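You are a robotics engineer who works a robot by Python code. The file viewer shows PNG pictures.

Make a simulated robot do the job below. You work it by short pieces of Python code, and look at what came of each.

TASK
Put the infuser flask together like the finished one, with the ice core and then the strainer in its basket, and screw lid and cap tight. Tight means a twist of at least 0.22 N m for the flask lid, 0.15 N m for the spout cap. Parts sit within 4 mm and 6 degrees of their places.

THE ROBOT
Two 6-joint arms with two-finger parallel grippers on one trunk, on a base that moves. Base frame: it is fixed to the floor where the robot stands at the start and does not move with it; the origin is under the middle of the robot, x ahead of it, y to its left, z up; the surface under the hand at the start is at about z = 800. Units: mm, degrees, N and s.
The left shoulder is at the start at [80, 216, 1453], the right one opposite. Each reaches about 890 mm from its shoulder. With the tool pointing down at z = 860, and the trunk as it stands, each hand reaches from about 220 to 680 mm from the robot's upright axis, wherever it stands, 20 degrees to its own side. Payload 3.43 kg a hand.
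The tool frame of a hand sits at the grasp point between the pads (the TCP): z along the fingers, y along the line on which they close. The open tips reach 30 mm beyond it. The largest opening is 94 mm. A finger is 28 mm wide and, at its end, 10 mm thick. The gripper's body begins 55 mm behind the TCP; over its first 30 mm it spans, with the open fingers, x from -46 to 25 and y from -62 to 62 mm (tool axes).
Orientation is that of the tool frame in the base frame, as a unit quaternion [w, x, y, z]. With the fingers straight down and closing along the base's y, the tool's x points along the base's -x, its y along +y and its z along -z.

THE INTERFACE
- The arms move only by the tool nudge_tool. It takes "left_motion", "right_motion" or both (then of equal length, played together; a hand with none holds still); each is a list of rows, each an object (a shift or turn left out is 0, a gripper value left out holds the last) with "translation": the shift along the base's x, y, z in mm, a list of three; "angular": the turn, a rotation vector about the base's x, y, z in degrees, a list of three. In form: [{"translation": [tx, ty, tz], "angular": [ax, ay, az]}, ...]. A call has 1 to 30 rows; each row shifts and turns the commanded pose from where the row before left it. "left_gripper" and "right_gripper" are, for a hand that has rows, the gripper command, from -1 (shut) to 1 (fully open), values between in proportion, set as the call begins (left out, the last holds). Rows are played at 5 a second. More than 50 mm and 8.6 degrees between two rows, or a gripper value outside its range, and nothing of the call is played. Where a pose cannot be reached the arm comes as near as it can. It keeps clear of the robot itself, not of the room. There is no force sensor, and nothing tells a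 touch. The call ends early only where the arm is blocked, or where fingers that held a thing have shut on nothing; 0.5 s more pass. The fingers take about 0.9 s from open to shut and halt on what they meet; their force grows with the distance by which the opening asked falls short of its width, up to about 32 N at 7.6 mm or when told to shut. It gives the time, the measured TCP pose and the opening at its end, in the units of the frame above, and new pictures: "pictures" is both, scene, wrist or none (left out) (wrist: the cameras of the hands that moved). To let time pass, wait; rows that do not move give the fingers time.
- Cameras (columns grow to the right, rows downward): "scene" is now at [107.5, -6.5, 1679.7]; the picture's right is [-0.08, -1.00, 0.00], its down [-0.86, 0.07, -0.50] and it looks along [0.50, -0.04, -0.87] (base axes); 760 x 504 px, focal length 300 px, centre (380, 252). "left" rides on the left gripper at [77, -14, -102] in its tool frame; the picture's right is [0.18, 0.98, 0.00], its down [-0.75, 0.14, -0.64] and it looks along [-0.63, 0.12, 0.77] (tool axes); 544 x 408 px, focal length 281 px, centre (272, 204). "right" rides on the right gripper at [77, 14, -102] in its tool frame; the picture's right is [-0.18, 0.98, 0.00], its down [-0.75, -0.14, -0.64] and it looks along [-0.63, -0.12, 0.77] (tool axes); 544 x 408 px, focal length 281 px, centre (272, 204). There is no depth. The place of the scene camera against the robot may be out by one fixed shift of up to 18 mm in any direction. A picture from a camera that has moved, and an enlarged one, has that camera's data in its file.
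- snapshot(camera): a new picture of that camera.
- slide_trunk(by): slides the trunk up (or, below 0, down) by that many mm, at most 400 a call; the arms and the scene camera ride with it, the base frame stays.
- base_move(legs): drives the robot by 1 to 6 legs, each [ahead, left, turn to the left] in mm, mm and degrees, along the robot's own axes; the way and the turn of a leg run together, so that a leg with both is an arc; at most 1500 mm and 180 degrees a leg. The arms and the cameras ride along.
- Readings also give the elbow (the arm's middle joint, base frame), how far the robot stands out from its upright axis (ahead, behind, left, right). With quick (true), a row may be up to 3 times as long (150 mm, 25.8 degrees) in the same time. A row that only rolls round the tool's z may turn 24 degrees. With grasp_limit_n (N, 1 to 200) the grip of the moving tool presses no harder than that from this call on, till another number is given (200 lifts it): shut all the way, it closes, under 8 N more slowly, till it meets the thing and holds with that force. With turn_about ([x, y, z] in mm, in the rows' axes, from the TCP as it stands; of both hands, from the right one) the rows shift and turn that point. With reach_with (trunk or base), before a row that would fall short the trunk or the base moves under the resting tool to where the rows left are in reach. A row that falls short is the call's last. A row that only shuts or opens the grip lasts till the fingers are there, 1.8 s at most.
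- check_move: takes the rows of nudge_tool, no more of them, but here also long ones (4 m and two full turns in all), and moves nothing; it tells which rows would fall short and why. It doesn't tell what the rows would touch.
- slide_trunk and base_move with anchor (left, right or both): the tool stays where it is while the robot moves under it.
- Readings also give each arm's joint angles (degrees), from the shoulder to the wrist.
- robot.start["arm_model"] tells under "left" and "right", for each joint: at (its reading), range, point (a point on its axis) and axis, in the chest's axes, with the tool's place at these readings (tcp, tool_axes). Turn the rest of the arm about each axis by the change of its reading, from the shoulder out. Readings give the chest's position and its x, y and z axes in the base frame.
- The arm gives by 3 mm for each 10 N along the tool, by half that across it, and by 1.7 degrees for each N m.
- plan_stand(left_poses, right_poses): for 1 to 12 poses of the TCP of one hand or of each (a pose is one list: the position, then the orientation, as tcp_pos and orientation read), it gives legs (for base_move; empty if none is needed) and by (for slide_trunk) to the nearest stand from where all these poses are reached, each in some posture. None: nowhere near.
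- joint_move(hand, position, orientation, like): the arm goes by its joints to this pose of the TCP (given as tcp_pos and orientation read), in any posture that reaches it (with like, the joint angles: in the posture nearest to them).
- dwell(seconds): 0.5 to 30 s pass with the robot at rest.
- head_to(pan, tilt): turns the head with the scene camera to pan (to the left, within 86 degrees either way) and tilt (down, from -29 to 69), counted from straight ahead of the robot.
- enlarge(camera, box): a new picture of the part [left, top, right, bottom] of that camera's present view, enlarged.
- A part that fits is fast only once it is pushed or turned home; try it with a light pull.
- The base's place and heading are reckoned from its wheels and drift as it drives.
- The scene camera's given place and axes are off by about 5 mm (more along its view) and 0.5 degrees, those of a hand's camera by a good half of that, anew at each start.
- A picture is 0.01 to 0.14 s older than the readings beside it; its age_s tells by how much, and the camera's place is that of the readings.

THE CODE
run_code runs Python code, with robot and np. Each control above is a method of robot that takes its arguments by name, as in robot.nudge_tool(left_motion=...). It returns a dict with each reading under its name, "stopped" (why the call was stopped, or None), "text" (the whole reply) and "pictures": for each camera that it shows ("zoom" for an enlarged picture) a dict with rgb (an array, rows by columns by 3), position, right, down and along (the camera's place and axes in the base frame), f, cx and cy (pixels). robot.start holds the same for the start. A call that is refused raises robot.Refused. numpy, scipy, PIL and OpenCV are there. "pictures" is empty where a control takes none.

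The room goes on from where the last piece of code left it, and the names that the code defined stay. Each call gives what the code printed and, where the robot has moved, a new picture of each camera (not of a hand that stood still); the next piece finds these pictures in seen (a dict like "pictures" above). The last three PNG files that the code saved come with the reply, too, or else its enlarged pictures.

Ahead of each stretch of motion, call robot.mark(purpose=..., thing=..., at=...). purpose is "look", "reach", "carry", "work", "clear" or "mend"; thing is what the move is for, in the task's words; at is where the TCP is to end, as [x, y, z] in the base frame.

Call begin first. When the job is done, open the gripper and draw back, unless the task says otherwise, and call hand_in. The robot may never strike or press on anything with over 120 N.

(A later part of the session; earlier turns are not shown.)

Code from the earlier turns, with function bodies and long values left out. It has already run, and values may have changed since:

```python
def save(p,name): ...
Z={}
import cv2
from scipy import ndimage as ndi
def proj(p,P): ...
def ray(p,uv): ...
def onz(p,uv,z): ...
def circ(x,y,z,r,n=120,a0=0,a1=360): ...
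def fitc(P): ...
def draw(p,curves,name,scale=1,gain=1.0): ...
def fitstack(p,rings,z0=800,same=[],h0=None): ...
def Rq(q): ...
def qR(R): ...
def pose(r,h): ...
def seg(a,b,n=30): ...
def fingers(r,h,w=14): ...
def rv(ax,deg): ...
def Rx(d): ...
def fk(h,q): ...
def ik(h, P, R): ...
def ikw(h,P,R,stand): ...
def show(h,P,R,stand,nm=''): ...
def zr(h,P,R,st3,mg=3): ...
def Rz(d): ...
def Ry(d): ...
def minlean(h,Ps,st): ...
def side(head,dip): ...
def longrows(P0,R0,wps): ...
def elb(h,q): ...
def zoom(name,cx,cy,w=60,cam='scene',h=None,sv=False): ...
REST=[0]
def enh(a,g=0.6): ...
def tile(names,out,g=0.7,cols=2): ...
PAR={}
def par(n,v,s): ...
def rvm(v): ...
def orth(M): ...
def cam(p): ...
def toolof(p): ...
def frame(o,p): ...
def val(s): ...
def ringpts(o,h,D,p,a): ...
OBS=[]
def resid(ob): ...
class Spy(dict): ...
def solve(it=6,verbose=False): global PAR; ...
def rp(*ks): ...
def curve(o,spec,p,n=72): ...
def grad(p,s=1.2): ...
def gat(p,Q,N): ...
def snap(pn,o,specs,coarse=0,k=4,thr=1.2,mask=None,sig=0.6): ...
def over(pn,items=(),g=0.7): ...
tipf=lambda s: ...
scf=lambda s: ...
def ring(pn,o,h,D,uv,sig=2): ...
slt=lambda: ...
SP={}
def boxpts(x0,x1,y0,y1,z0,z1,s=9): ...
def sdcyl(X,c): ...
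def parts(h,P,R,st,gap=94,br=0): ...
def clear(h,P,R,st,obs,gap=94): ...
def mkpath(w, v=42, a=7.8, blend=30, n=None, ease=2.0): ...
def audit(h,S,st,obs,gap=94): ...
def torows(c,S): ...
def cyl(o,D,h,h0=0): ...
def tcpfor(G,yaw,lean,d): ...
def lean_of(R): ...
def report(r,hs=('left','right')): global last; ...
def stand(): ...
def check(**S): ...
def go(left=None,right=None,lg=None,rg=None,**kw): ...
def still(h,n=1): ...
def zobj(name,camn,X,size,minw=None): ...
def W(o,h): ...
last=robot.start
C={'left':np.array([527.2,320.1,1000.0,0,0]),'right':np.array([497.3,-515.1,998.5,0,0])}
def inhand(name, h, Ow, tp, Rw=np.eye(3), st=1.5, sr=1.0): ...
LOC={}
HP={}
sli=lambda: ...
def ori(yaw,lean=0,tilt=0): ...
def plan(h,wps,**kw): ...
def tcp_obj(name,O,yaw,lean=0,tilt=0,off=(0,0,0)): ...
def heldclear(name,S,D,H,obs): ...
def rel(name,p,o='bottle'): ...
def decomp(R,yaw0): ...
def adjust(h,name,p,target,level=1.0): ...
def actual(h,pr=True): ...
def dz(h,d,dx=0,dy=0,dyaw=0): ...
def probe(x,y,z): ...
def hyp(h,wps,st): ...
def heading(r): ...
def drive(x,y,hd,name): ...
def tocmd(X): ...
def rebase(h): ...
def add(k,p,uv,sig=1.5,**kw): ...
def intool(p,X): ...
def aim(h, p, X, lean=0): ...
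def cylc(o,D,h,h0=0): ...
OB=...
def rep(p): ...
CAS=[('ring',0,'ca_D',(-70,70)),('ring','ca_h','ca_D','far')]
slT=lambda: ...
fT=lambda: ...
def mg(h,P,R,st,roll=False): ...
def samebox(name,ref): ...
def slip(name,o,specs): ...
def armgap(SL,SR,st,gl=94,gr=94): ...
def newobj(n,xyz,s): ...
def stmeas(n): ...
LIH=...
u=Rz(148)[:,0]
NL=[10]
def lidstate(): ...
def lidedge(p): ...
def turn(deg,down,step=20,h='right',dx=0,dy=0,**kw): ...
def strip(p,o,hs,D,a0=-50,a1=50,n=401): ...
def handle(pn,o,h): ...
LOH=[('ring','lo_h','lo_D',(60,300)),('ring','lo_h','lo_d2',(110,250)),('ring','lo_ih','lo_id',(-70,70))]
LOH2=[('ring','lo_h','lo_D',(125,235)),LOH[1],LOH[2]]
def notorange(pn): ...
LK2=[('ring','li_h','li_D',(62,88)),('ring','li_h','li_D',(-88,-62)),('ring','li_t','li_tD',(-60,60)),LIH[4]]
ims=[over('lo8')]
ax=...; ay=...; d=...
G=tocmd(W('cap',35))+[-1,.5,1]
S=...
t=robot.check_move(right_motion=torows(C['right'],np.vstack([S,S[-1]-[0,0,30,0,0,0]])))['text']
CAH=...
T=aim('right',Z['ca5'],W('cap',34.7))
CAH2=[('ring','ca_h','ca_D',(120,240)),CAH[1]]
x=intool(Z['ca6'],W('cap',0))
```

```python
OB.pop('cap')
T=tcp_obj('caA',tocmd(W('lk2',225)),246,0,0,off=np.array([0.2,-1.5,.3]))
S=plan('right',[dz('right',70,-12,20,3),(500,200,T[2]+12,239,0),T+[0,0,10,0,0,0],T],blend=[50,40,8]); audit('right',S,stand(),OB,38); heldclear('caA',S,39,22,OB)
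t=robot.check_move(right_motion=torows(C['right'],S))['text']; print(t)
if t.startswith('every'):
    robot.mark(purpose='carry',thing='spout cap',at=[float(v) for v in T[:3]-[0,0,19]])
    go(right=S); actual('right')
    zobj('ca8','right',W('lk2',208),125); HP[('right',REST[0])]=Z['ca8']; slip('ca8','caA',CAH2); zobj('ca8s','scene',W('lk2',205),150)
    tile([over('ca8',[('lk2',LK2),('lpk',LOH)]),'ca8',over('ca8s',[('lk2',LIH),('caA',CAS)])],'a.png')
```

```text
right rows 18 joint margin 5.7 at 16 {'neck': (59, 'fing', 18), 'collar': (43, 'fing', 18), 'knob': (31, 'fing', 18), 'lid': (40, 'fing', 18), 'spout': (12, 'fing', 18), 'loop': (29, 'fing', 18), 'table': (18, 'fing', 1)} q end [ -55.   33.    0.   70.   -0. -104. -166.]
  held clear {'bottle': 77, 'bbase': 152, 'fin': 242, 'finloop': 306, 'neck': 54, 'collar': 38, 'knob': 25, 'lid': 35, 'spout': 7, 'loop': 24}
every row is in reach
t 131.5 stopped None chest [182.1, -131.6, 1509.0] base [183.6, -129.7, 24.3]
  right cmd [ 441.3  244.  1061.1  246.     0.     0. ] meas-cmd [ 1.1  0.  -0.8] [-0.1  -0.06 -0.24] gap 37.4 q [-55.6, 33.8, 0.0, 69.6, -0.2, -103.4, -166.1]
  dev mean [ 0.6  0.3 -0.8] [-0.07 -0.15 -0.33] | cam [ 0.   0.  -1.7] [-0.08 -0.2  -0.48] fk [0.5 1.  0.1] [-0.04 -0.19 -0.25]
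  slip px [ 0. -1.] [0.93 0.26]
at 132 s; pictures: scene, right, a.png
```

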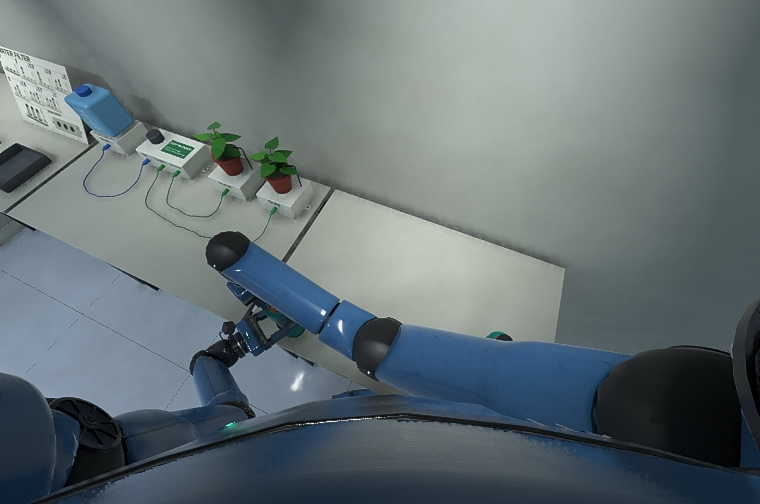

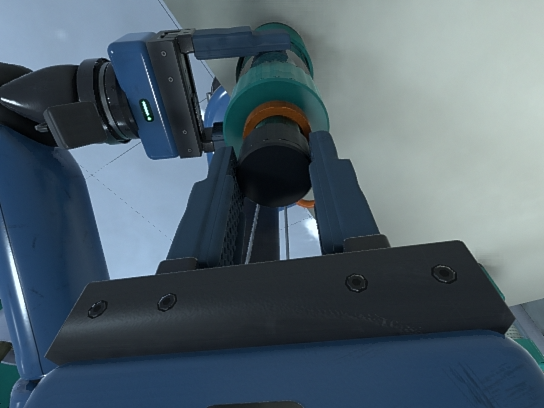

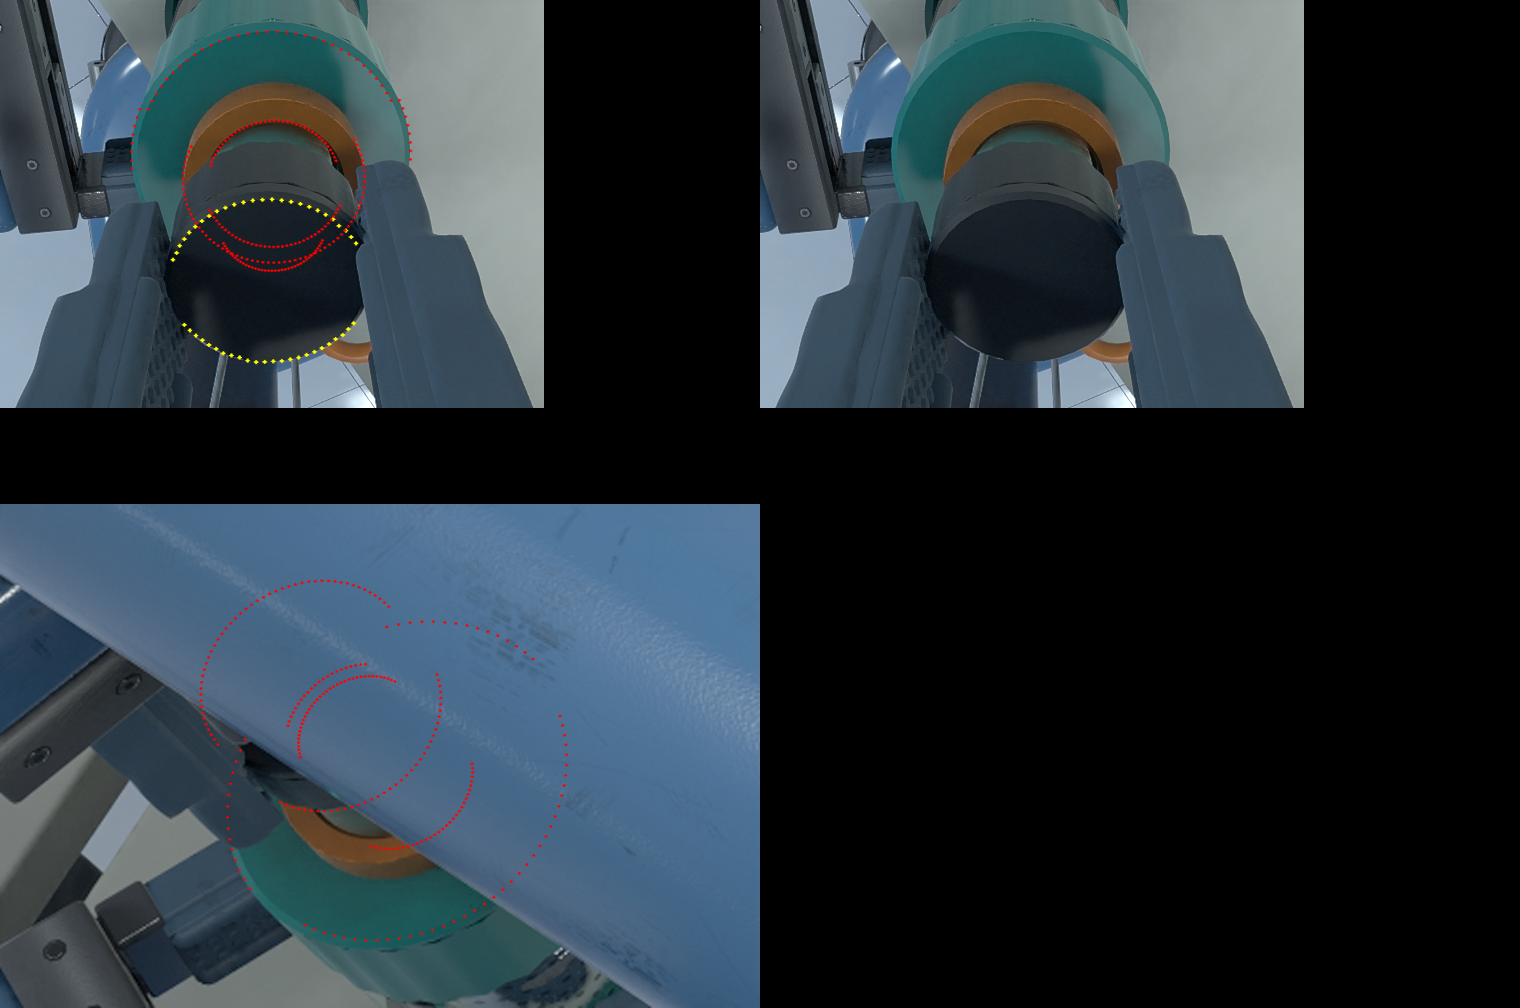

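```python
LK3=[('ring','li_h','li_D',(58,82)),('ring','li_h','li_D',(-82,-58)),('ring','li_t','li_tD',(-60,60))]
LP3=[('ring',0,'lo_D',(-55,55)),('ring','lo_h','lo_D',(-50,50))]
NC=[8]
def capstate(new=True,sides=True):
    if new: NC[0]+=1; samebox('ca%d'%NC[0],'ca8')
    n='ca%d'%NC[0]; slip(n,'caA',CAH2); print(snap(n,'lk2',LK3 if sides else LK3[2:],coarse=7,k=3,thr=.7),snap(n,'lpk',LP3[:1],coarse=7,k=3,thr=.7)); solve(4); print('  commanded h %.1f'%(C['right'][2]-801.9-34.9)); return rel('caA',Z[n],'lk2')
snap('ca8s','caA',[('ring',0,'ca_D',(-50,-8))],coarse=3,k=3); snap('ca8s','lk2',[('ring','li_t','li_tD',(-70,-5))],coarse=3,k=3,thr=.6); snap('ca8s','lpk',[('ring',0,'lo_D',(-70,-5))],coarse=3,k=3)
d,t=capstate(False)
ax,ay=-.7*d[0],-.7*d[1]
go(right=np.array([dz('right',-1.5,ax,ay),dz('right',-3.5,ax,ay),dz('right',-5,ax,ay)])); actual('right'); d,t=capstate()
if np.hypot(*d[:2])<1.4:
    ax,ay=-.5*d[0],-.5*d[1]
    go(right=np.array([dz('right',-1.5,ax,ay),dz('right',-4,ax,ay),dz('right',-7,ax,ay)])); dv,_=actual('right'); d,t=capstate()
    if dv[2]<2:
        go(right=np.array([dz('right',-3),dz('right',-6),dz('right',-8)])); dv,_=actual('right'); d,t=capstate(sides=False)
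tile([over('ca%d'%i) for i in range(8,NC[0]+1)],'a.png')
```

```text
slip px [ 0. -1.] [0.93 0.26]
[0. 0.] [-1.  0.]
  res fin ring fin fi_lh li_D 1.65
  commanded h 224.3
caA origin - axis [  0.68   2.87 224.09] tilt xy deg [-0.26 -0.  ]
t 132.4 stopped None chest [182.0, -131.3, 1509.0] base [183.6, -129.6, 24.3]
  right cmd [ 440.8  242.  1056.1  246.     0.     0. ] meas-cmd [ 1.3  0.4 -1.5] [-0.29 -0.19 -0.24] gap 37.4 q [-55.5, 33.2, 0.0, 69.7, -0.3, -103.0, -166.2]
  dev mean [ 1.7  0.1 -1.2] [-0.2  -0.2  -0.28] | cam [ 2.2 -0.1 -1.9] [-0.16 -0.14 -0.32] fk [ 1.7  0.  -0.1] [-0.16 -0.27 -0.27]
  slip px [1. 0.] [0.67 0.21]
[ 3. -5.] [ 2. -6.]
  res fin ring fin fi_lh li_D 1.65
  commanded h 219.3
caA origin - axis [  1.22   0.09 219.14] tilt xy deg [-0.17  0.07]
t 133.5 stopped None chest [182.0, -131.5, 1509.0] base [183.6, -129.6, 24.3]
  right cmd [ 440.2  241.9 1049.1  246.     0.     0. ] meas-cmd [ 1.3 -1.1  0.3] [-0.1  -0.06 -0.24] gap 37.4 q [-55.6, 32.9, 0.0, 69.2, -0.2, -102.2, -166.0]
  dev mean [ 1.5 -1.2  0.3] [-0.12 -0.16 -0.33] | cam [ 2.3 -1.6 -0.7] [-0.12 -0.22 -0.39] fk [ 0.9 -0.9  1.3] [-0.14 -0.18 -0.35]
  slip px [1. 0.] [0.48 0.21]
[ 7. -4.] [ 7. -5.]
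  res fin ring fin fi_lh li_D 1.66
  commanded h 212.3
caA origin - axis [  0.04  -0.69 213.38] tilt xy deg [-0.25  0.01]
t 134.5 stopped None chest [181.7, -131.7, 1509.0] base [183.6, -129.6, 24.3]
  right cmd [ 440.2  241.9 1041.1  246.     0.     0. ] meas-cmd [ 1.4 -0.3  2. ] [0.   0.   0.08] gap 37.4 q [-55.4, 33.0, 0.0, 67.7, 0.0, -100.8, -166.6]
  dev mean [ 2.  -0.3  1.6] [-0.07 -0.    0.06] | cam [ 2.6 -0.4  0.9] [-0.12 -0.01  0.  ] fk [ 2.  -0.1  2. ] [-0.09  0.    0.09]
  slip px [1. 0.] [0.45 0.16]
[ 7. -4.] [ 5. -5.]
  res fin ring fin fi_lh li_D 1.65
  commanded h 204.3
caA origin - axis [  0.06   0.02 205.99] tilt xy deg [-0.03  0.01]
at 134 s; pictures: scene, right, a.png
```

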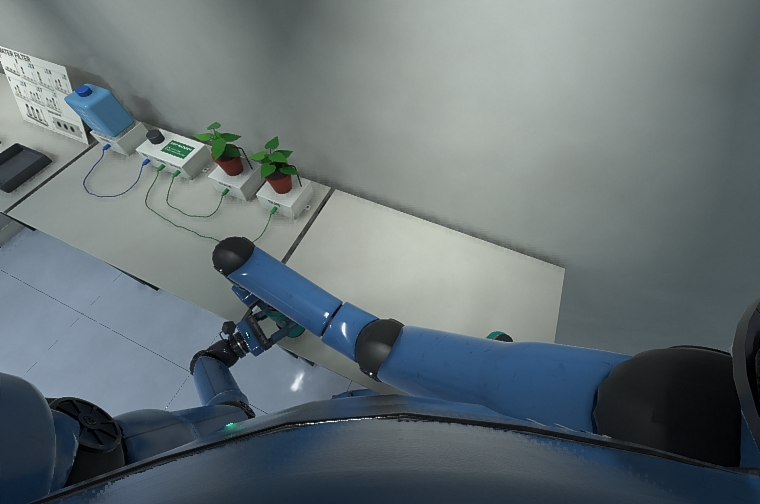

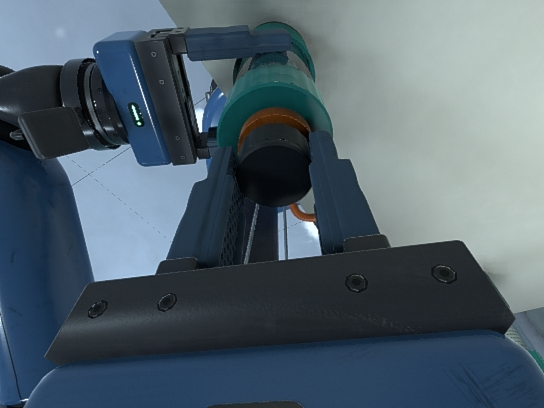

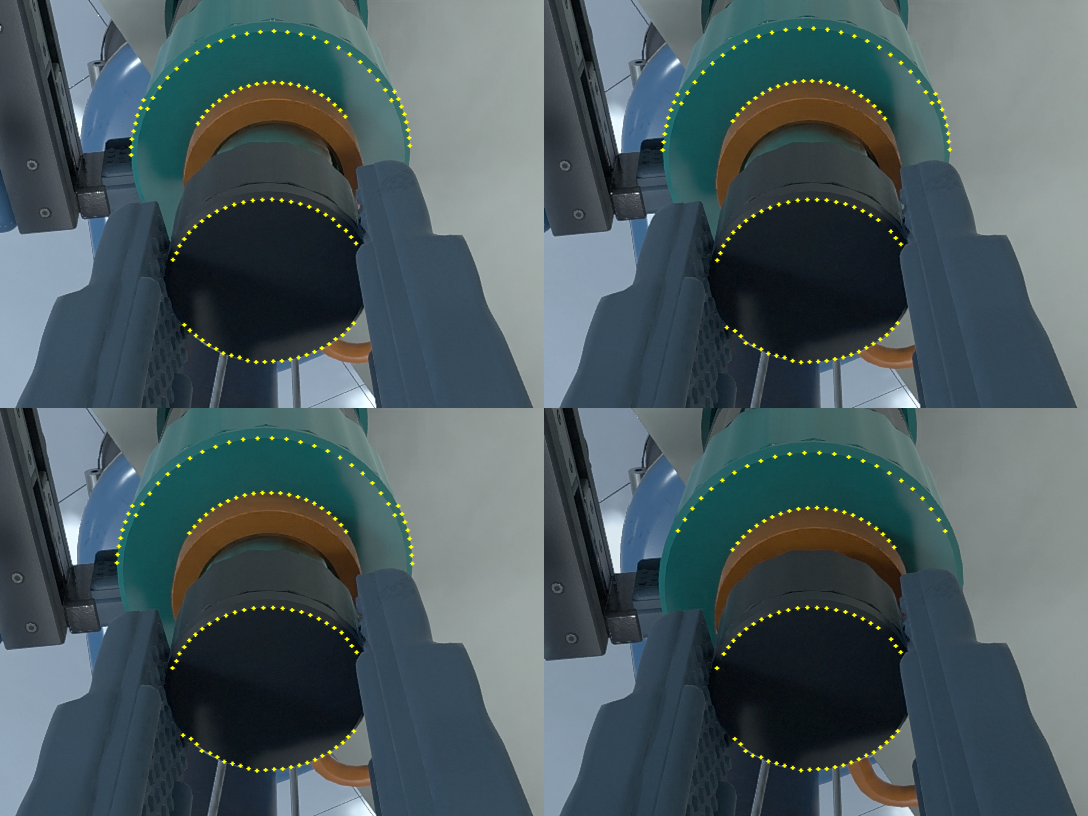

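```python
def turn_ax(deg,down,off,step=20,**kw):
    n=1
    while True:
        k=np.arange(n); u=np.minimum(1,np.minimum(k+1,n-k)/2)
        if u.max()/u.sum()*abs(deg)<=step: break
        n+=1
    f=np.cumsum(u)/u.sum(); v=ori(*C['right'][3:])@np.array([off[0],off[1],0]); S=[]
    for x in f:
        w=v-Rz(-deg*x)@v; S.append(dz('right',-down*x,w[0],w[1],-deg*x))
    return go(right=np.array(S),**kw)
robot.mark(purpose='work',thing='spout cap',at=[float(v) for v in dz('right',-3)[:3]])
samebox('cr0','ca6')
try: turn_ax(332,2.7,LOC['caA']()[0],rg=0,grasp_limit_n=16)
except robot.Refused as ex: print(ex); turn(332,2.7,rg=0,grasp_limit_n=16)
actual('right'); actual('left'); d,t=capstate(sides=False); samebox('cr1','ca6'); lidstate()
tile([over('ca%d'%NC[0]),'li%dl'%NL[0],'cr0','cr1'],'a.png',g=.5)
```

```text
t 138.4 stopped None chest [180.9, -131.7, 1507.8] base [183.6, -129.6, 24.3]
  right cmd [ 440.   242.  1038.4  -86.     0.     0. ] meas-cmd [ 2.4 -1.1  1.1] [ 0.16  0.01 -0.11] gap 37.8 q [-55.4, 32.9, 0.0, 67.4, 0.0, -100.2, 165.7]
  dev mean [ 2.  -0.5  0.9] [ 0.13 -0.   -0.16] | cam [ 2.2 -0.7  0.6] [ 0.1   0.02 -0.17] fk [1.5 0.3 0.9] [ 0.11 -0.04 -0.2 ]
  dev mean [ 2.3 -1.   1.3] [0.07 0.   0.05] | cam [ 2.7 -1.8  2.7] [0.03 0.02 0.08] fk [ 1.4 -0.5  0. ] [0.14 0.02 0.05]
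  slip px [0. 0.] [0.25 0.25]
[5. 1.] [ 5. -1.]
  res fin ring fin fi_lh li_D 1.65
  commanded h 201.6
caA origin - axis [  0.07   0.03 203.01] tilt xy deg [ 0.05 -0.19]
  lid edge h 153.17 commanded 193.65 lag -40.49
at 138 s; pictures: scene, right, a.png
```

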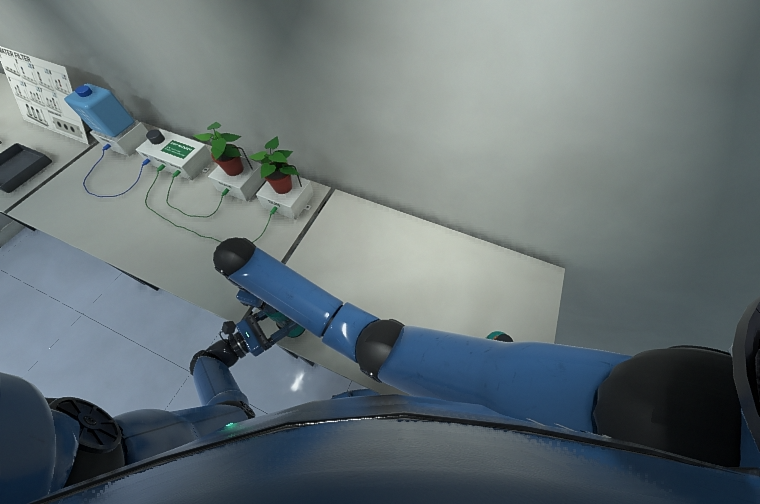

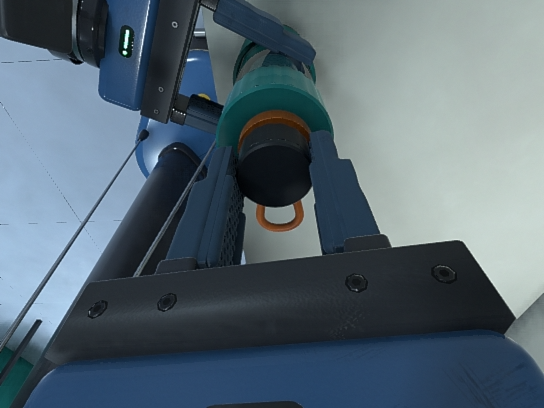

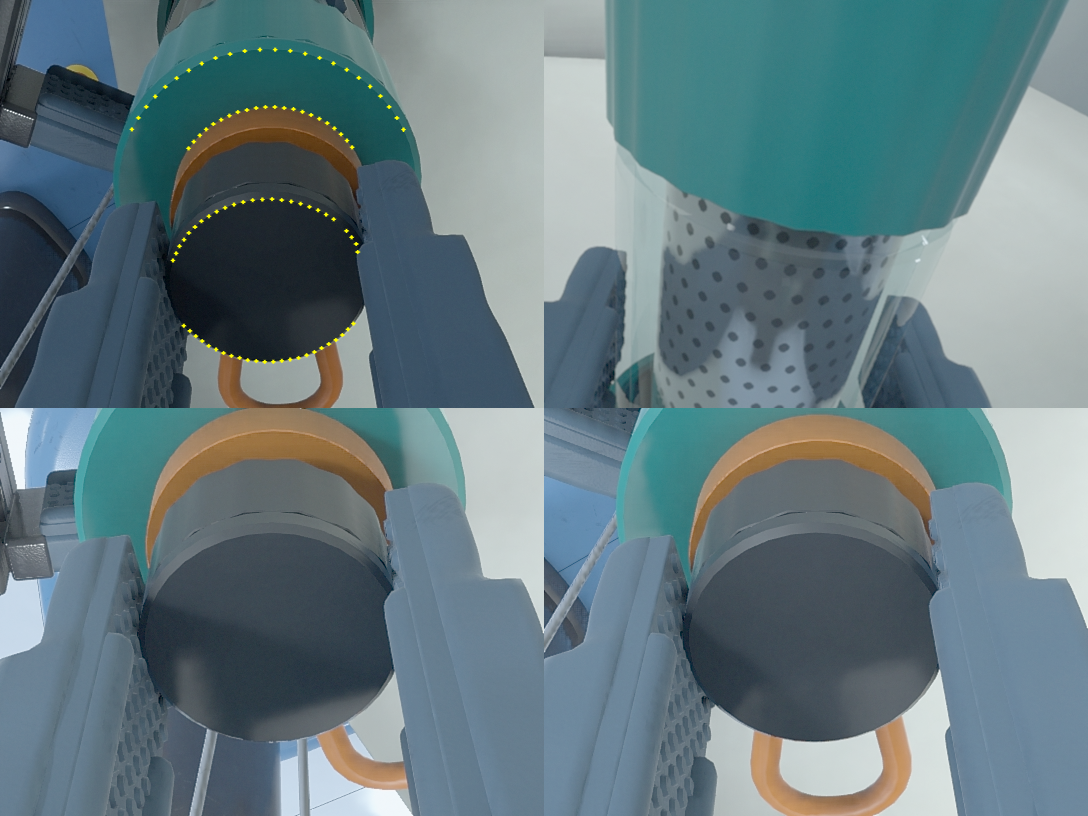

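```python
go(right=np.array([dz('right',.7,.4,.3),dz('right',1.3,.8,.6)]),rg=50)
if last['right_finger_gap']>46:
    turn(-240,0,step=23); actual('right')
    samebox('cr2','ca6'); newobj('cpk',list(PAR['lk2'][:2])+[203],[.15,.15,.4]); print(snap('cr2','cpk',CAH,coarse=14,k=3,thr=.7)); solve(3); x=intool(Z['cr2'],frame('cpk',None)[0]); print(x)
    dr=ori(*C['right'][3:])@(np.array([x[0],x[1],0])*(.6 if np.hypot(*x[:2])>.9 else 0))
    go(right=np.array([dz('right',0,dr[0],dr[1])]*(4 if dr.any() else 1)),rg=0); actual('right'); actual('left')
    samebox('cr3','ca6'); inhand('caB','right',frame('cpk',None)[0],Z['cr3'],Rz(154),st=2,sr=.3); print(snap('cr3','caB',CAH2,coarse=14,k=3,thr=.7)); solve(3); print(LOC['caB']()[0])
    turn_ax(135,1.05,LOC['caB']()[0]); d,e=actual('right'); actual('left'); samebox('cr4','ca6')
tile(['cr1',over('cr2',g=.5),'cr3','cr4'],'a.png',g=.5)
```

```text
t 139.6 stopped None chest [181.3, -131.2, 1507.8] base [183.6, -129.6, 24.3]
  right cmd [ 440.8  242.6 1039.7  -86.     0.     0. ] meas-cmd [ 2.7 -0.8 -1.7] [ 0.08 -0.08 -0.19] gap 49.9 q [-55.3, 32.8, 0.0, 67.3, 0.0, -100.1, 165.6]
t 142.3 stopped None chest [181.3, -131.2, 1507.8] base [183.6, -129.6, 24.3]
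  right cmd [ 440.8  242.6 1039.7  154.     0.     0. ] meas-cmd [ 1.5  1.2 -1.3] [0.   0.   0.23] gap 49.9 q [-55.4, 33.0, 0.0, 67.1, 0.0, -100.1, -74.7]
  dev mean [ 1.8 -0.2 -0.5] [-0.    0.01  0.19] | cam [ 2.9 -1.8  0.9] [0.   0.04 0.14] fk [ 1.1  0.2 -1.3] [-0.01 -0.01  0.19]
[4. 2.]
  res neck ring bottle bo_h bo_nd 1.66
  res fin ring fin fi_lh li_D 1.62
[-2.54560122  1.54860727 36.18791229]
t 143.3 stopped None chest [182.2, -131.4, 1507.7] base [183.6, -129.6, 24.3]
  right cmd [ 439.   242.4 1039.7  154.     0.     0. ] meas-cmd [ 1.9 -0.2 -1.3] [-0.22  0.05 -0.02] gap 38.2 q [-55.5, 33.0, 0.0, 67.0, 0.1, -100.1, -74.3]
  dev mean [ 2.3 -0.7 -2. ] [-0.14  0.1  -0.05] | cam [ 2.8 -1.9 -2.7] [-0.09  0.14 -0.05] fk [ 2.3 -0.  -2. ] [-0.1   0.12 -0.09]
  dev mean [ 2.7 -0.5  1.3] [0.12 0.04 0.11] | cam [ 2.9 -1.4  2.7] [0.07 0.05 0.13] fk [2.3 0.2 0.2] [0.22 0.03 0.16]
[  0. -11.]
  res neck ring bottle bo_h bo_nd 1.66
  res fin ring fin fi_lh li_D 1.62
[ 0.84104522 -0.09052786 33.4250456 ]
t 145.8 stopped None chest [182.1, -131.5, 1507.8] base [183.6, -129.6, 24.3]
  right cmd [ 440.6  242.5 1038.6   19.     0.     0. ] meas-cmd [ 1.7 -0.3 -0.4] [0.21 0.15 0.11] gap 37.7 q [-55.3, 32.7, 0.0, 67.4, 0.2, -99.8, 60.4]
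  dev mean [ 1.6 -0.3 -1.1] [0.27 0.17 0.07] | cam [ 0.8 -0.2 -1.4] [0.29 0.21 0.06] fk [ 2.2 -0.5 -1.5] [0.32 0.14 0.03]
  dev mean [ 2.6 -0.9  1.8] [ 0.26 -0.01  0.09] | cam [ 2.7 -1.7  3.1] [ 0.18 -0.03  0.1 ] fk [ 2.  -0.3  0.8] [ 0.28 -0.05  0.08]
at 146 s; pictures: scene, right, a.png
```

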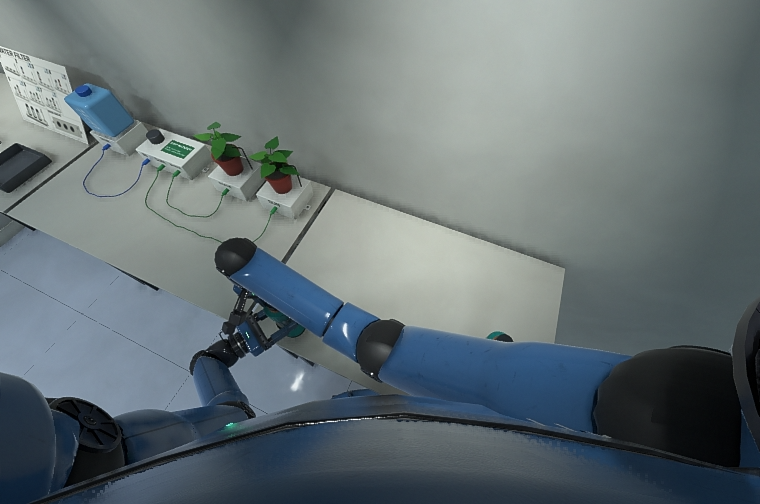

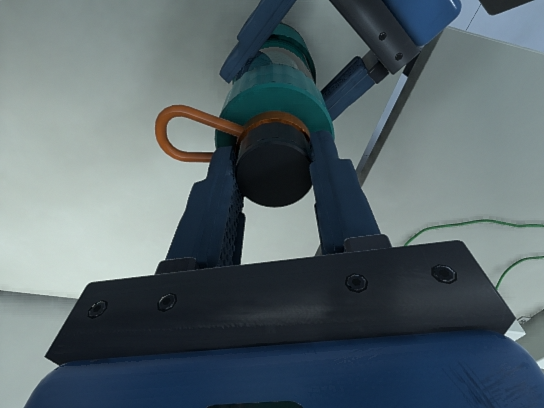

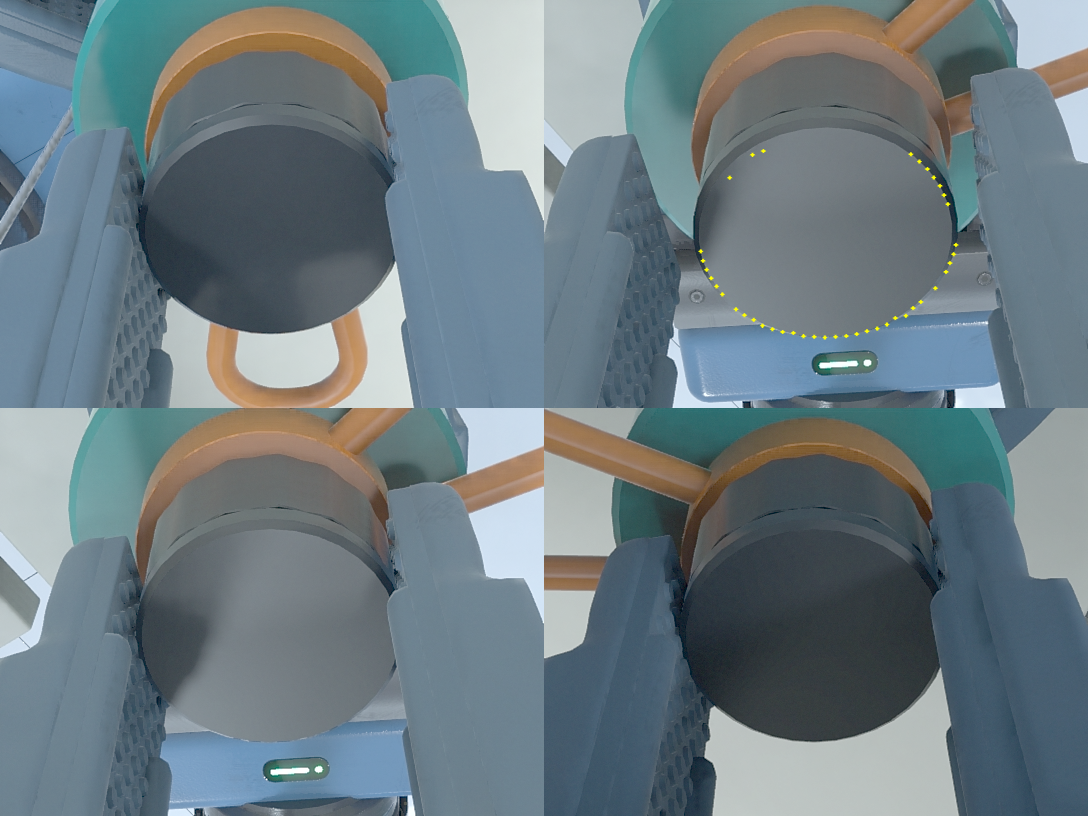

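```python
OBS[:]=[ob for ob in OBS if ob.get('pn')!='cr2']
turn_ax(88,.6,[.3,0]); d,e=actual('right'); actual('left'); samebox('cr5','ca6'); lidstate()
cs=[strip(Z[n],'caB',np.linspace(24,-5,50),38.8,-60,60,481) for n in ('cr3','cr4','cr5')]
save(cv2.resize(enh(np.vstack(cs),.45),None,fx=2,fy=2),'b.png')
tile(['cr4','cr5'],'a.png',g=.5)
```

```text
t 147.5 stopped None chest [182.2, -131.6, 1507.8] base [183.6, -129.6, 24.3]
  right cmd [ 440.4  242.1 1038.   -69.     0.     0. ] meas-cmd [ 1.2 -1.5 -1.8] [-0.25  0.04  0.35] gap 38.1 q [-55.5, 32.9, 0.0, 66.9, -0.1, -100.1, 148.2]
  dev mean [ 1.3 -1.  -1.7] [-0.33 -0.06  0.37] | cam [ 1.2 -0.5 -1.5] [-0.4  -0.16  0.37] fk [ 1.4 -1.1 -1.7] [-0.32 -0.04  0.38]
  dev mean [ 2.3 -0.5  1.4] [ 0.03 -0.1  -0.5 ] | cam [ 1.9 -0.5  2.4] [ 0.05 -0.09 -0.55] fk [ 2.1 -0.4  0.6] [ 0.05 -0.11 -0.47]
  lid edge h 153.14 commanded 193.30 lag -40.16
at 147 s; pictures: scene, right, b.png, a.png
```

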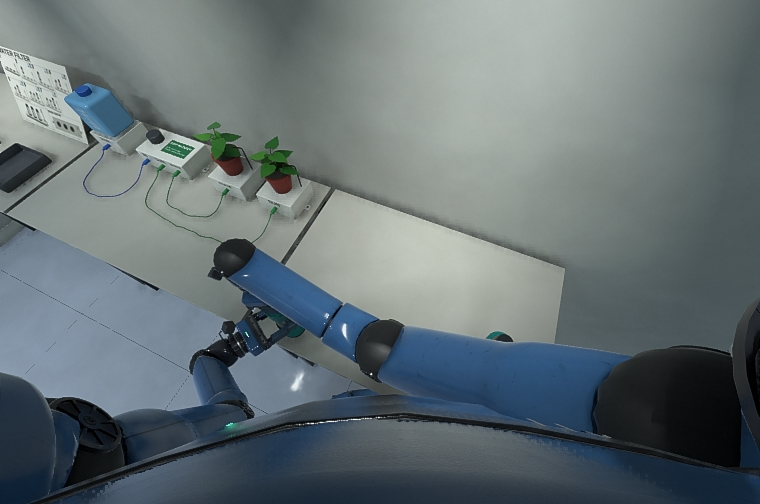

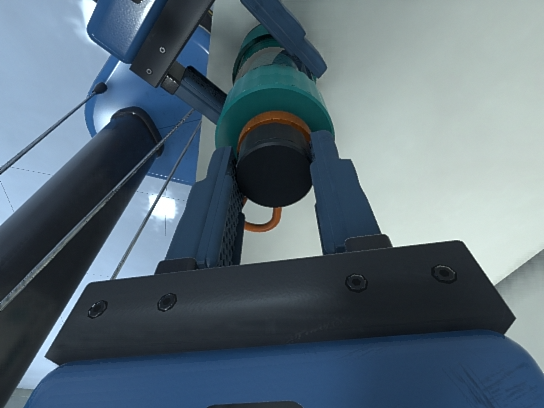

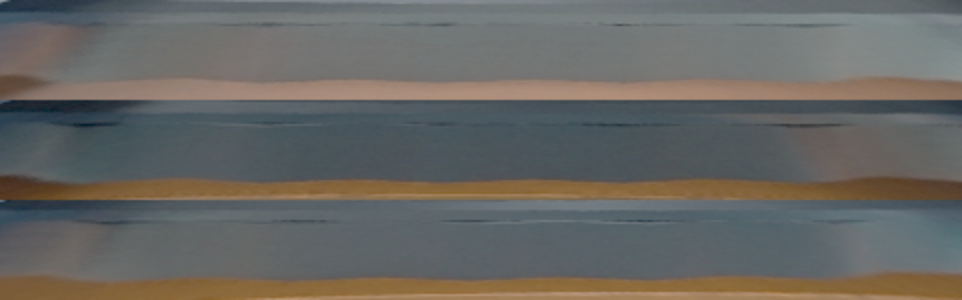

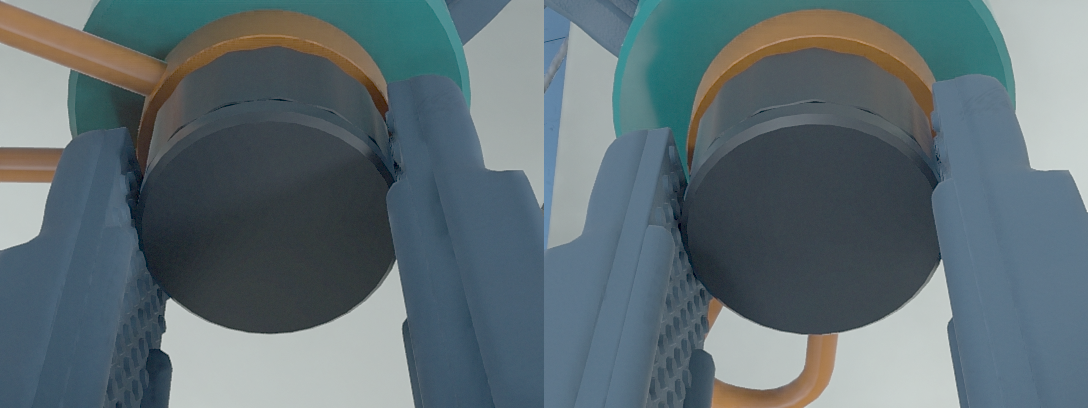

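```python
turn(9,0,step=4.5,rg=0,grasp_limit_n=19); d,e=actual('right'); actual('left'); samebox('cr6','ca6'); lidstate()
cs=[strip(Z[n],'caB',np.linspace(24,-5,50),38.8,-60,60,481) for n in ('cr4','cr5','cr6')]
save(cv2.resize(enh(np.vstack(cs),.45),None,fx=2,fy=2),'b.png')
tile(['cr5','cr6','li%dl'%(NL[0]-1),'li%dl'%NL[0]],'a.png',g=.5)
```

```text
t 148.3 stopped None chest [182.0, -131.4, 1507.8] base [183.6, -129.6, 24.3]
  right cmd [ 440.4  242.1 1038.   -78.     0.     0. ] meas-cmd [ 1.7 -1.2 -1.5] [-0.03  0.32  0.43] gap 38.2 q [-55.3, 32.8, 0.0, 67.2, 0.3, -100.0, 157.1]
  dev mean [ 1.7 -0.5 -1.6] [0.01 0.32 0.42] | cam [ 1.7  0.3 -2.3] [0.02 0.35 0.48] fk [ 1.8 -0.5 -1. ] [0.04 0.29 0.35]
  dev mean [ 2.6 -0.9  1.4] [ 0.12  0.11 -0.47] | cam [ 2.6 -0.3  2.8] [ 0.13  0.06 -0.44] fk [ 2.1 -1.7  0.2] [ 0.06  0.06 -0.4 ]
  lid edge h 153.18 commanded 193.30 lag -40.13
at 148 s; pictures: scene, right, b.png, a.png
```

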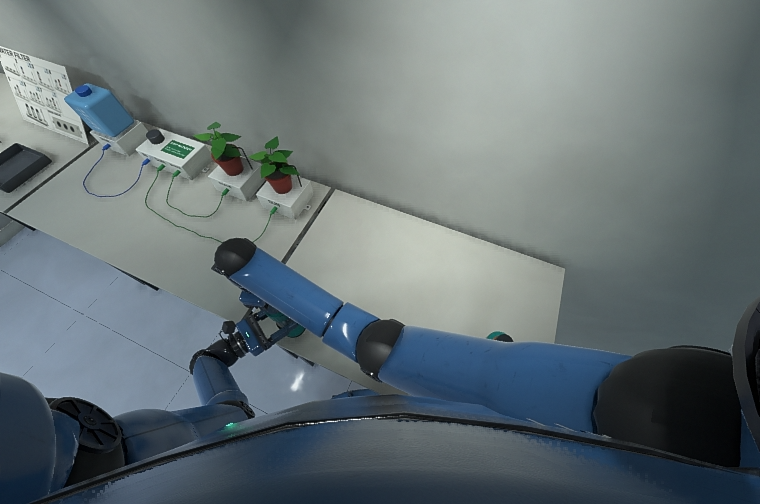

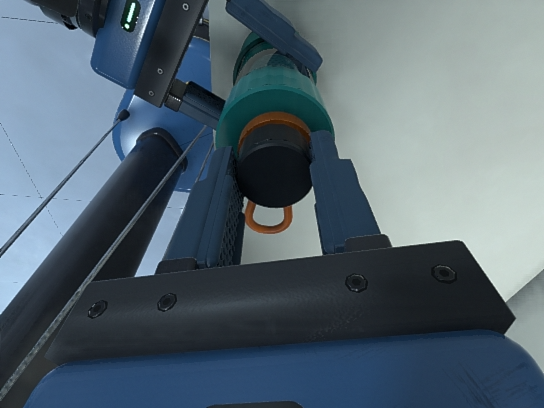

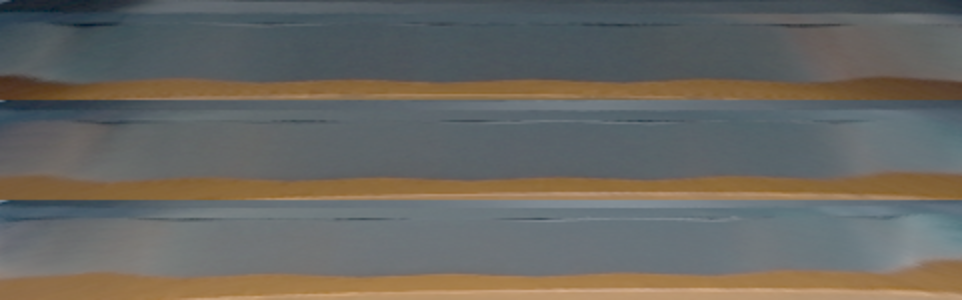

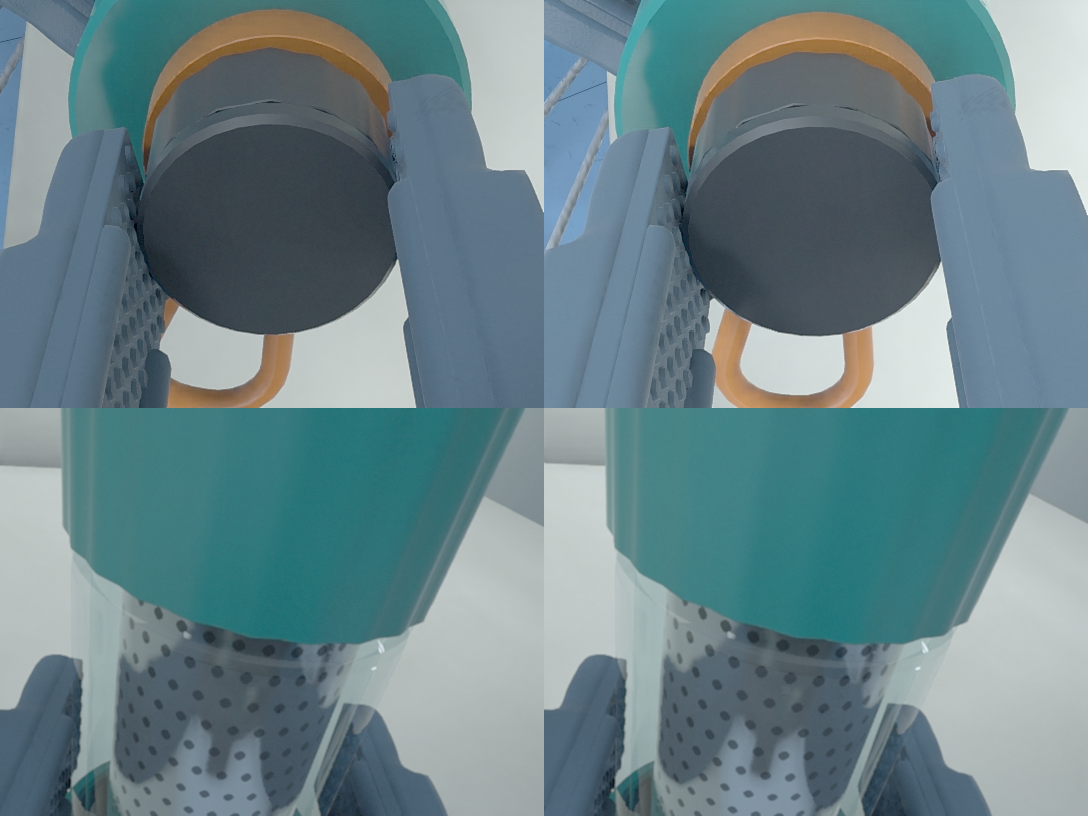

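```python
OB['cap']=cylc('lk2',39,224,201)
SL=plan('left',[C['left']+np.r_[70*u[:2],10,0,0,0],C['left']+np.r_[105*u[:2]+[8,25],45,0,0,0]],n=12)
SR=plan('right',[dz('right',42),(640,20,1065,-70,0)],blend=22,n=12)
audit('left',SL,stand(),OB,94); audit('right',SR,stand(),OB,70); armgap(SL,SR,stand())
t=robot.check_move(left_motion=torows(C['left'],SL),right_motion=torows(C['right'],SR))['text']; print(t)
if t.startswith('every'):
    robot.mark(purpose='clear',thing='infuser flask',at=[640,20,1065])
    go(right=still('right'),rg=94,grasp_limit_n=200)
    go(left=still('left'),lg=94)
    if last['left_finger_gap']>88 and last['right_finger_gap']>60:
        go(left=SL,right=SR)
zobj('end','scene',W('bottle4',120),280); zobj('endf','scene',W('fin',120),280); zobj('endl','left',W('bottle4',130),260)
tile(['end','endf','endl'],'a.png',g=.8)
```

```text
left rows 12 joint margin 1.3 at 12 {'bottle': (13, 'fing', 2), 'bbase': (14, 'fing', 1), 'neck': (17, 'fing', 1), 'collar': (22, 'fing', 1), 'knob': (39, 'fing', 1), 'lid': (38, 'fing', 1), 'spout': (32, 'fing', 1)} q end [  65.    7.    0.   55.   69. -114.   55.]
right rows 12 joint margin -0.3 at 11 {'neck': (47, 'fing', 1), 'collar': (32, 'fing', 1), 'knob': (32, 'fing', 1), 'lid': (28, 'fing', 1), 'spout': (19, 'fing', 1), 'loop': (21, 'fing', 1), 'cap': (14, 'fing', 1)} q end [ -22.   15.    0.  100.   -0. -115.  117.]
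  arm gap (54, 'cam', 'fing', 1)
every row is in reach
t 149.7 stopped None chest [182.0, -131.6, 1507.8] base [183.6, -129.6, 24.3]
  right cmd [ 440.4  242.1 1038.   -78.     0.     0. ] meas-cmd [ 3.  -0.8 -0.6] [ 0.09 -0.07  0.09] gap 93.8 q [-55.4, 32.6, 0.0, 67.6, -0.1, -100.0, 157.4]
t 150.4 stopped None chest [180.7, -129.9, 1508.2] base [183.6, -129.7, 24.3]
  left cmd [425.3 251.7 903.3 148.  -84.    0. ] meas-cmd [ 2.8 -0.4  1.9] [ 0.1  -0.13  0.1 ] gap 94.0 q [47.4, 1.2, 0.0, 51.8, 77.1, -96.9, 51.3]
t 153.4 stopped None chest [180.7, -129.9, 1508.2] base [183.6, -129.6, 24.3]
  left cmd [344.2 332.4 948.3 148.  -84.    0. ] meas-cmd [ 0.4 -1.2 -2. ] [ 0.13 -0.05  0.08] gap 94.0 q [65.0, 7.1, 0.0, 54.3, 68.4, -113.6, 55.0]
  right cmd [ 640.   20. 1065.  -70.    0.    0.] meas-cmd [ 1.2 -1.1 -1.9] [ 0.12 -0.23 -0.05] gap 93.8 q [-22.4, 14.9, 0.0, 99.9, 0.0, -114.6, 116.7]
at 153 s; pictures: scene, right, left, a.png
```

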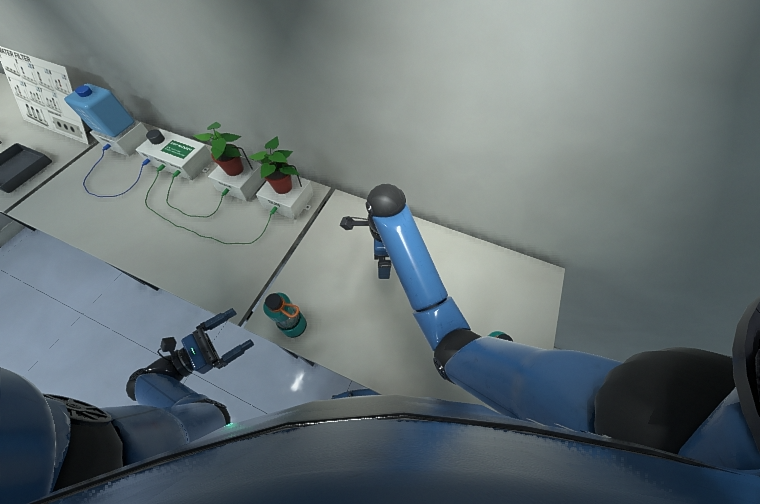

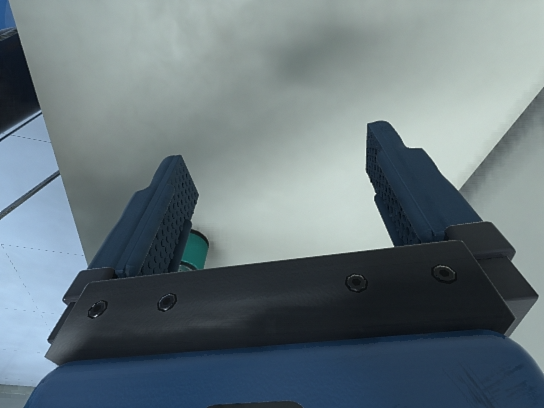

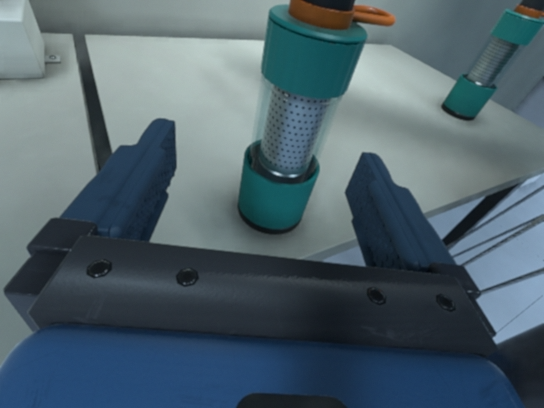

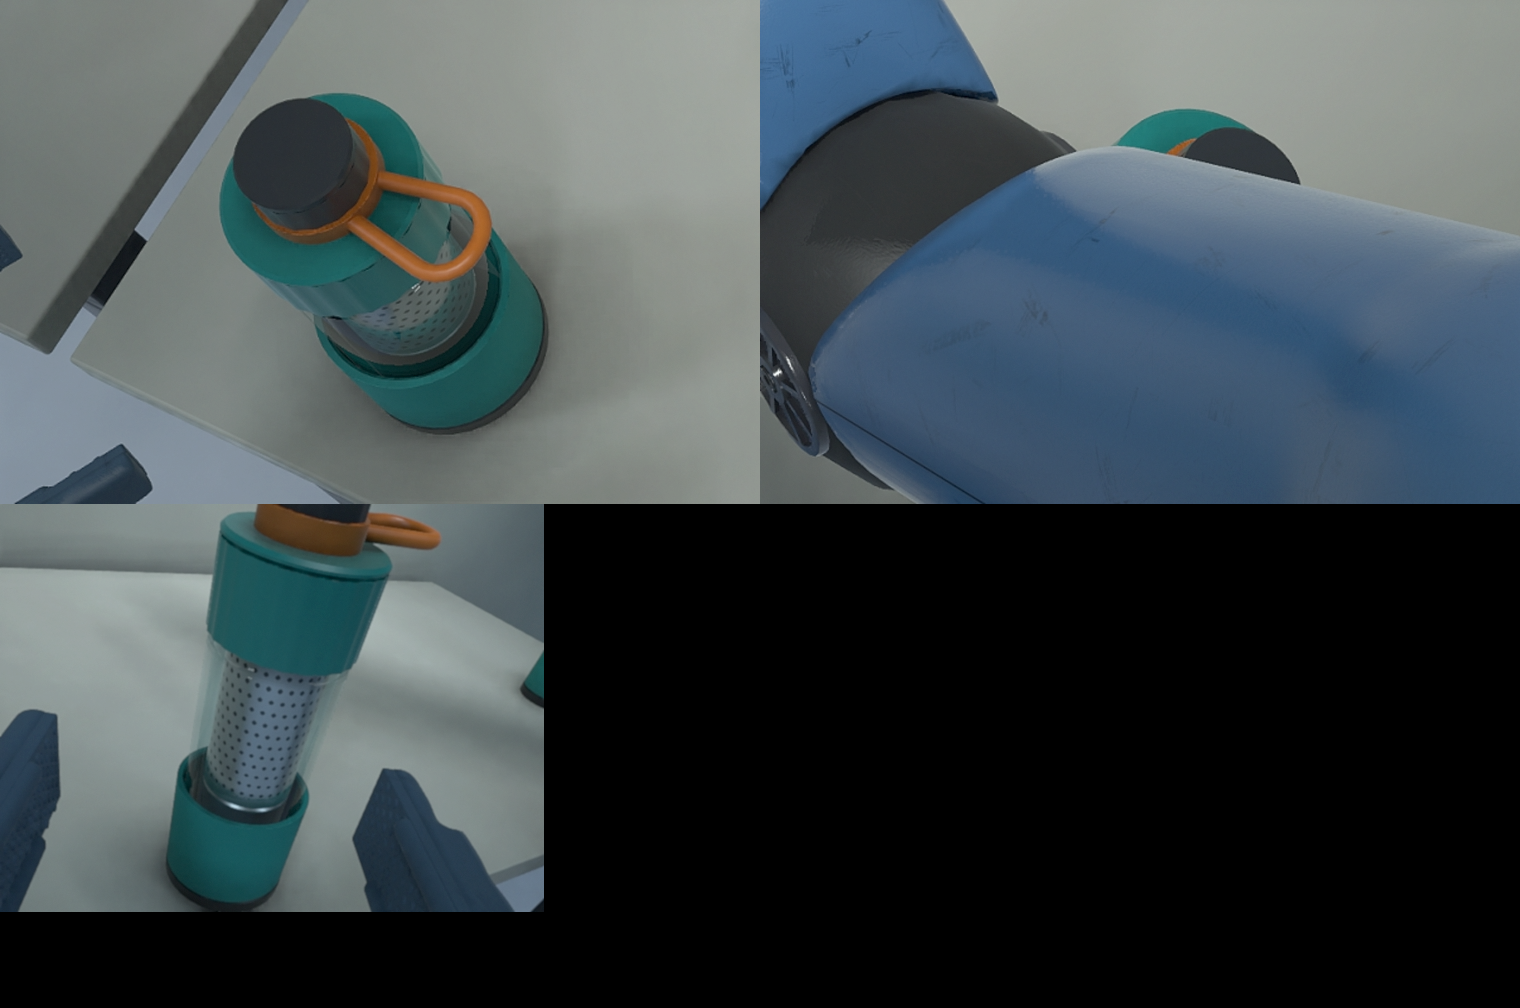

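```python
par('done',PAR['bottle4'],3)
for k_,v in dict(d_sb=12,d_lh=188.7,d_ch=222,d_lo=190.5,d_bb=71).items(): par(k_,v,4)
dT=lambda:val('d_sb')+val('sl_h')
E1=[('ring','bo_0','bo_D',(-55,55)),('ring','d_sb','sl_D',(-55,55)),('ring',dT,'sl_D',(-60,45)),('ring','d_lh','li_D',(95,140)),('ring','d_lh','li_D',(-140,-95)),('ring','d_ch','ca_D',(110,250)),('ring','d_lo','lo_D',(-70,-10))]
print(snap('end','done',E1,coarse=4,k=3,thr=.8),snap('endl','done',E1[1:3]+[('ring','d_lo','lo_D',(-60,40)),('ring','d_bb','ba_bD',(-50,50))],coarse=6,k=3,thr=.8))
solve(); rp('done','bottle','d_sb','fi_sb','d_bb','fi_bb','d_lh','fi_lh','d_lo','d_ch','fi_ch'); handle('end','done',195)
zobj('endfl','left',W('fin',110),330)
tile([over('end'),over('endl'),over('endf',[('fin',SP['fin'][4:])]),over('endfl',[('fin',SP['fin'])])],'a.png')
```

```text
[-2. -1.] [-2.  2.]
  res fin ring fin fi_lh li_D 1.66
done [444.83 240.61] +- [0.52 0.55]
bottle [444.47 239.72] +- [0.42 0.42]
d_sb [11.98] +- [0.63]
fi_sb [11.39] +- [0.39]
d_bb [72.08] +- [0.66]
fi_bb [71.47] +- [0.54]
d_lh [188.97] +- [0.54]
fi_lh [188.45] +- [0.72]
d_lo [192.08] +- [0.61]
d_ch [221.59] +- [0.58]
fi_ch [222.21] +- [0.77]
end handle heading -92.5 length 64.4
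at 153 s; pictures: a.png
```

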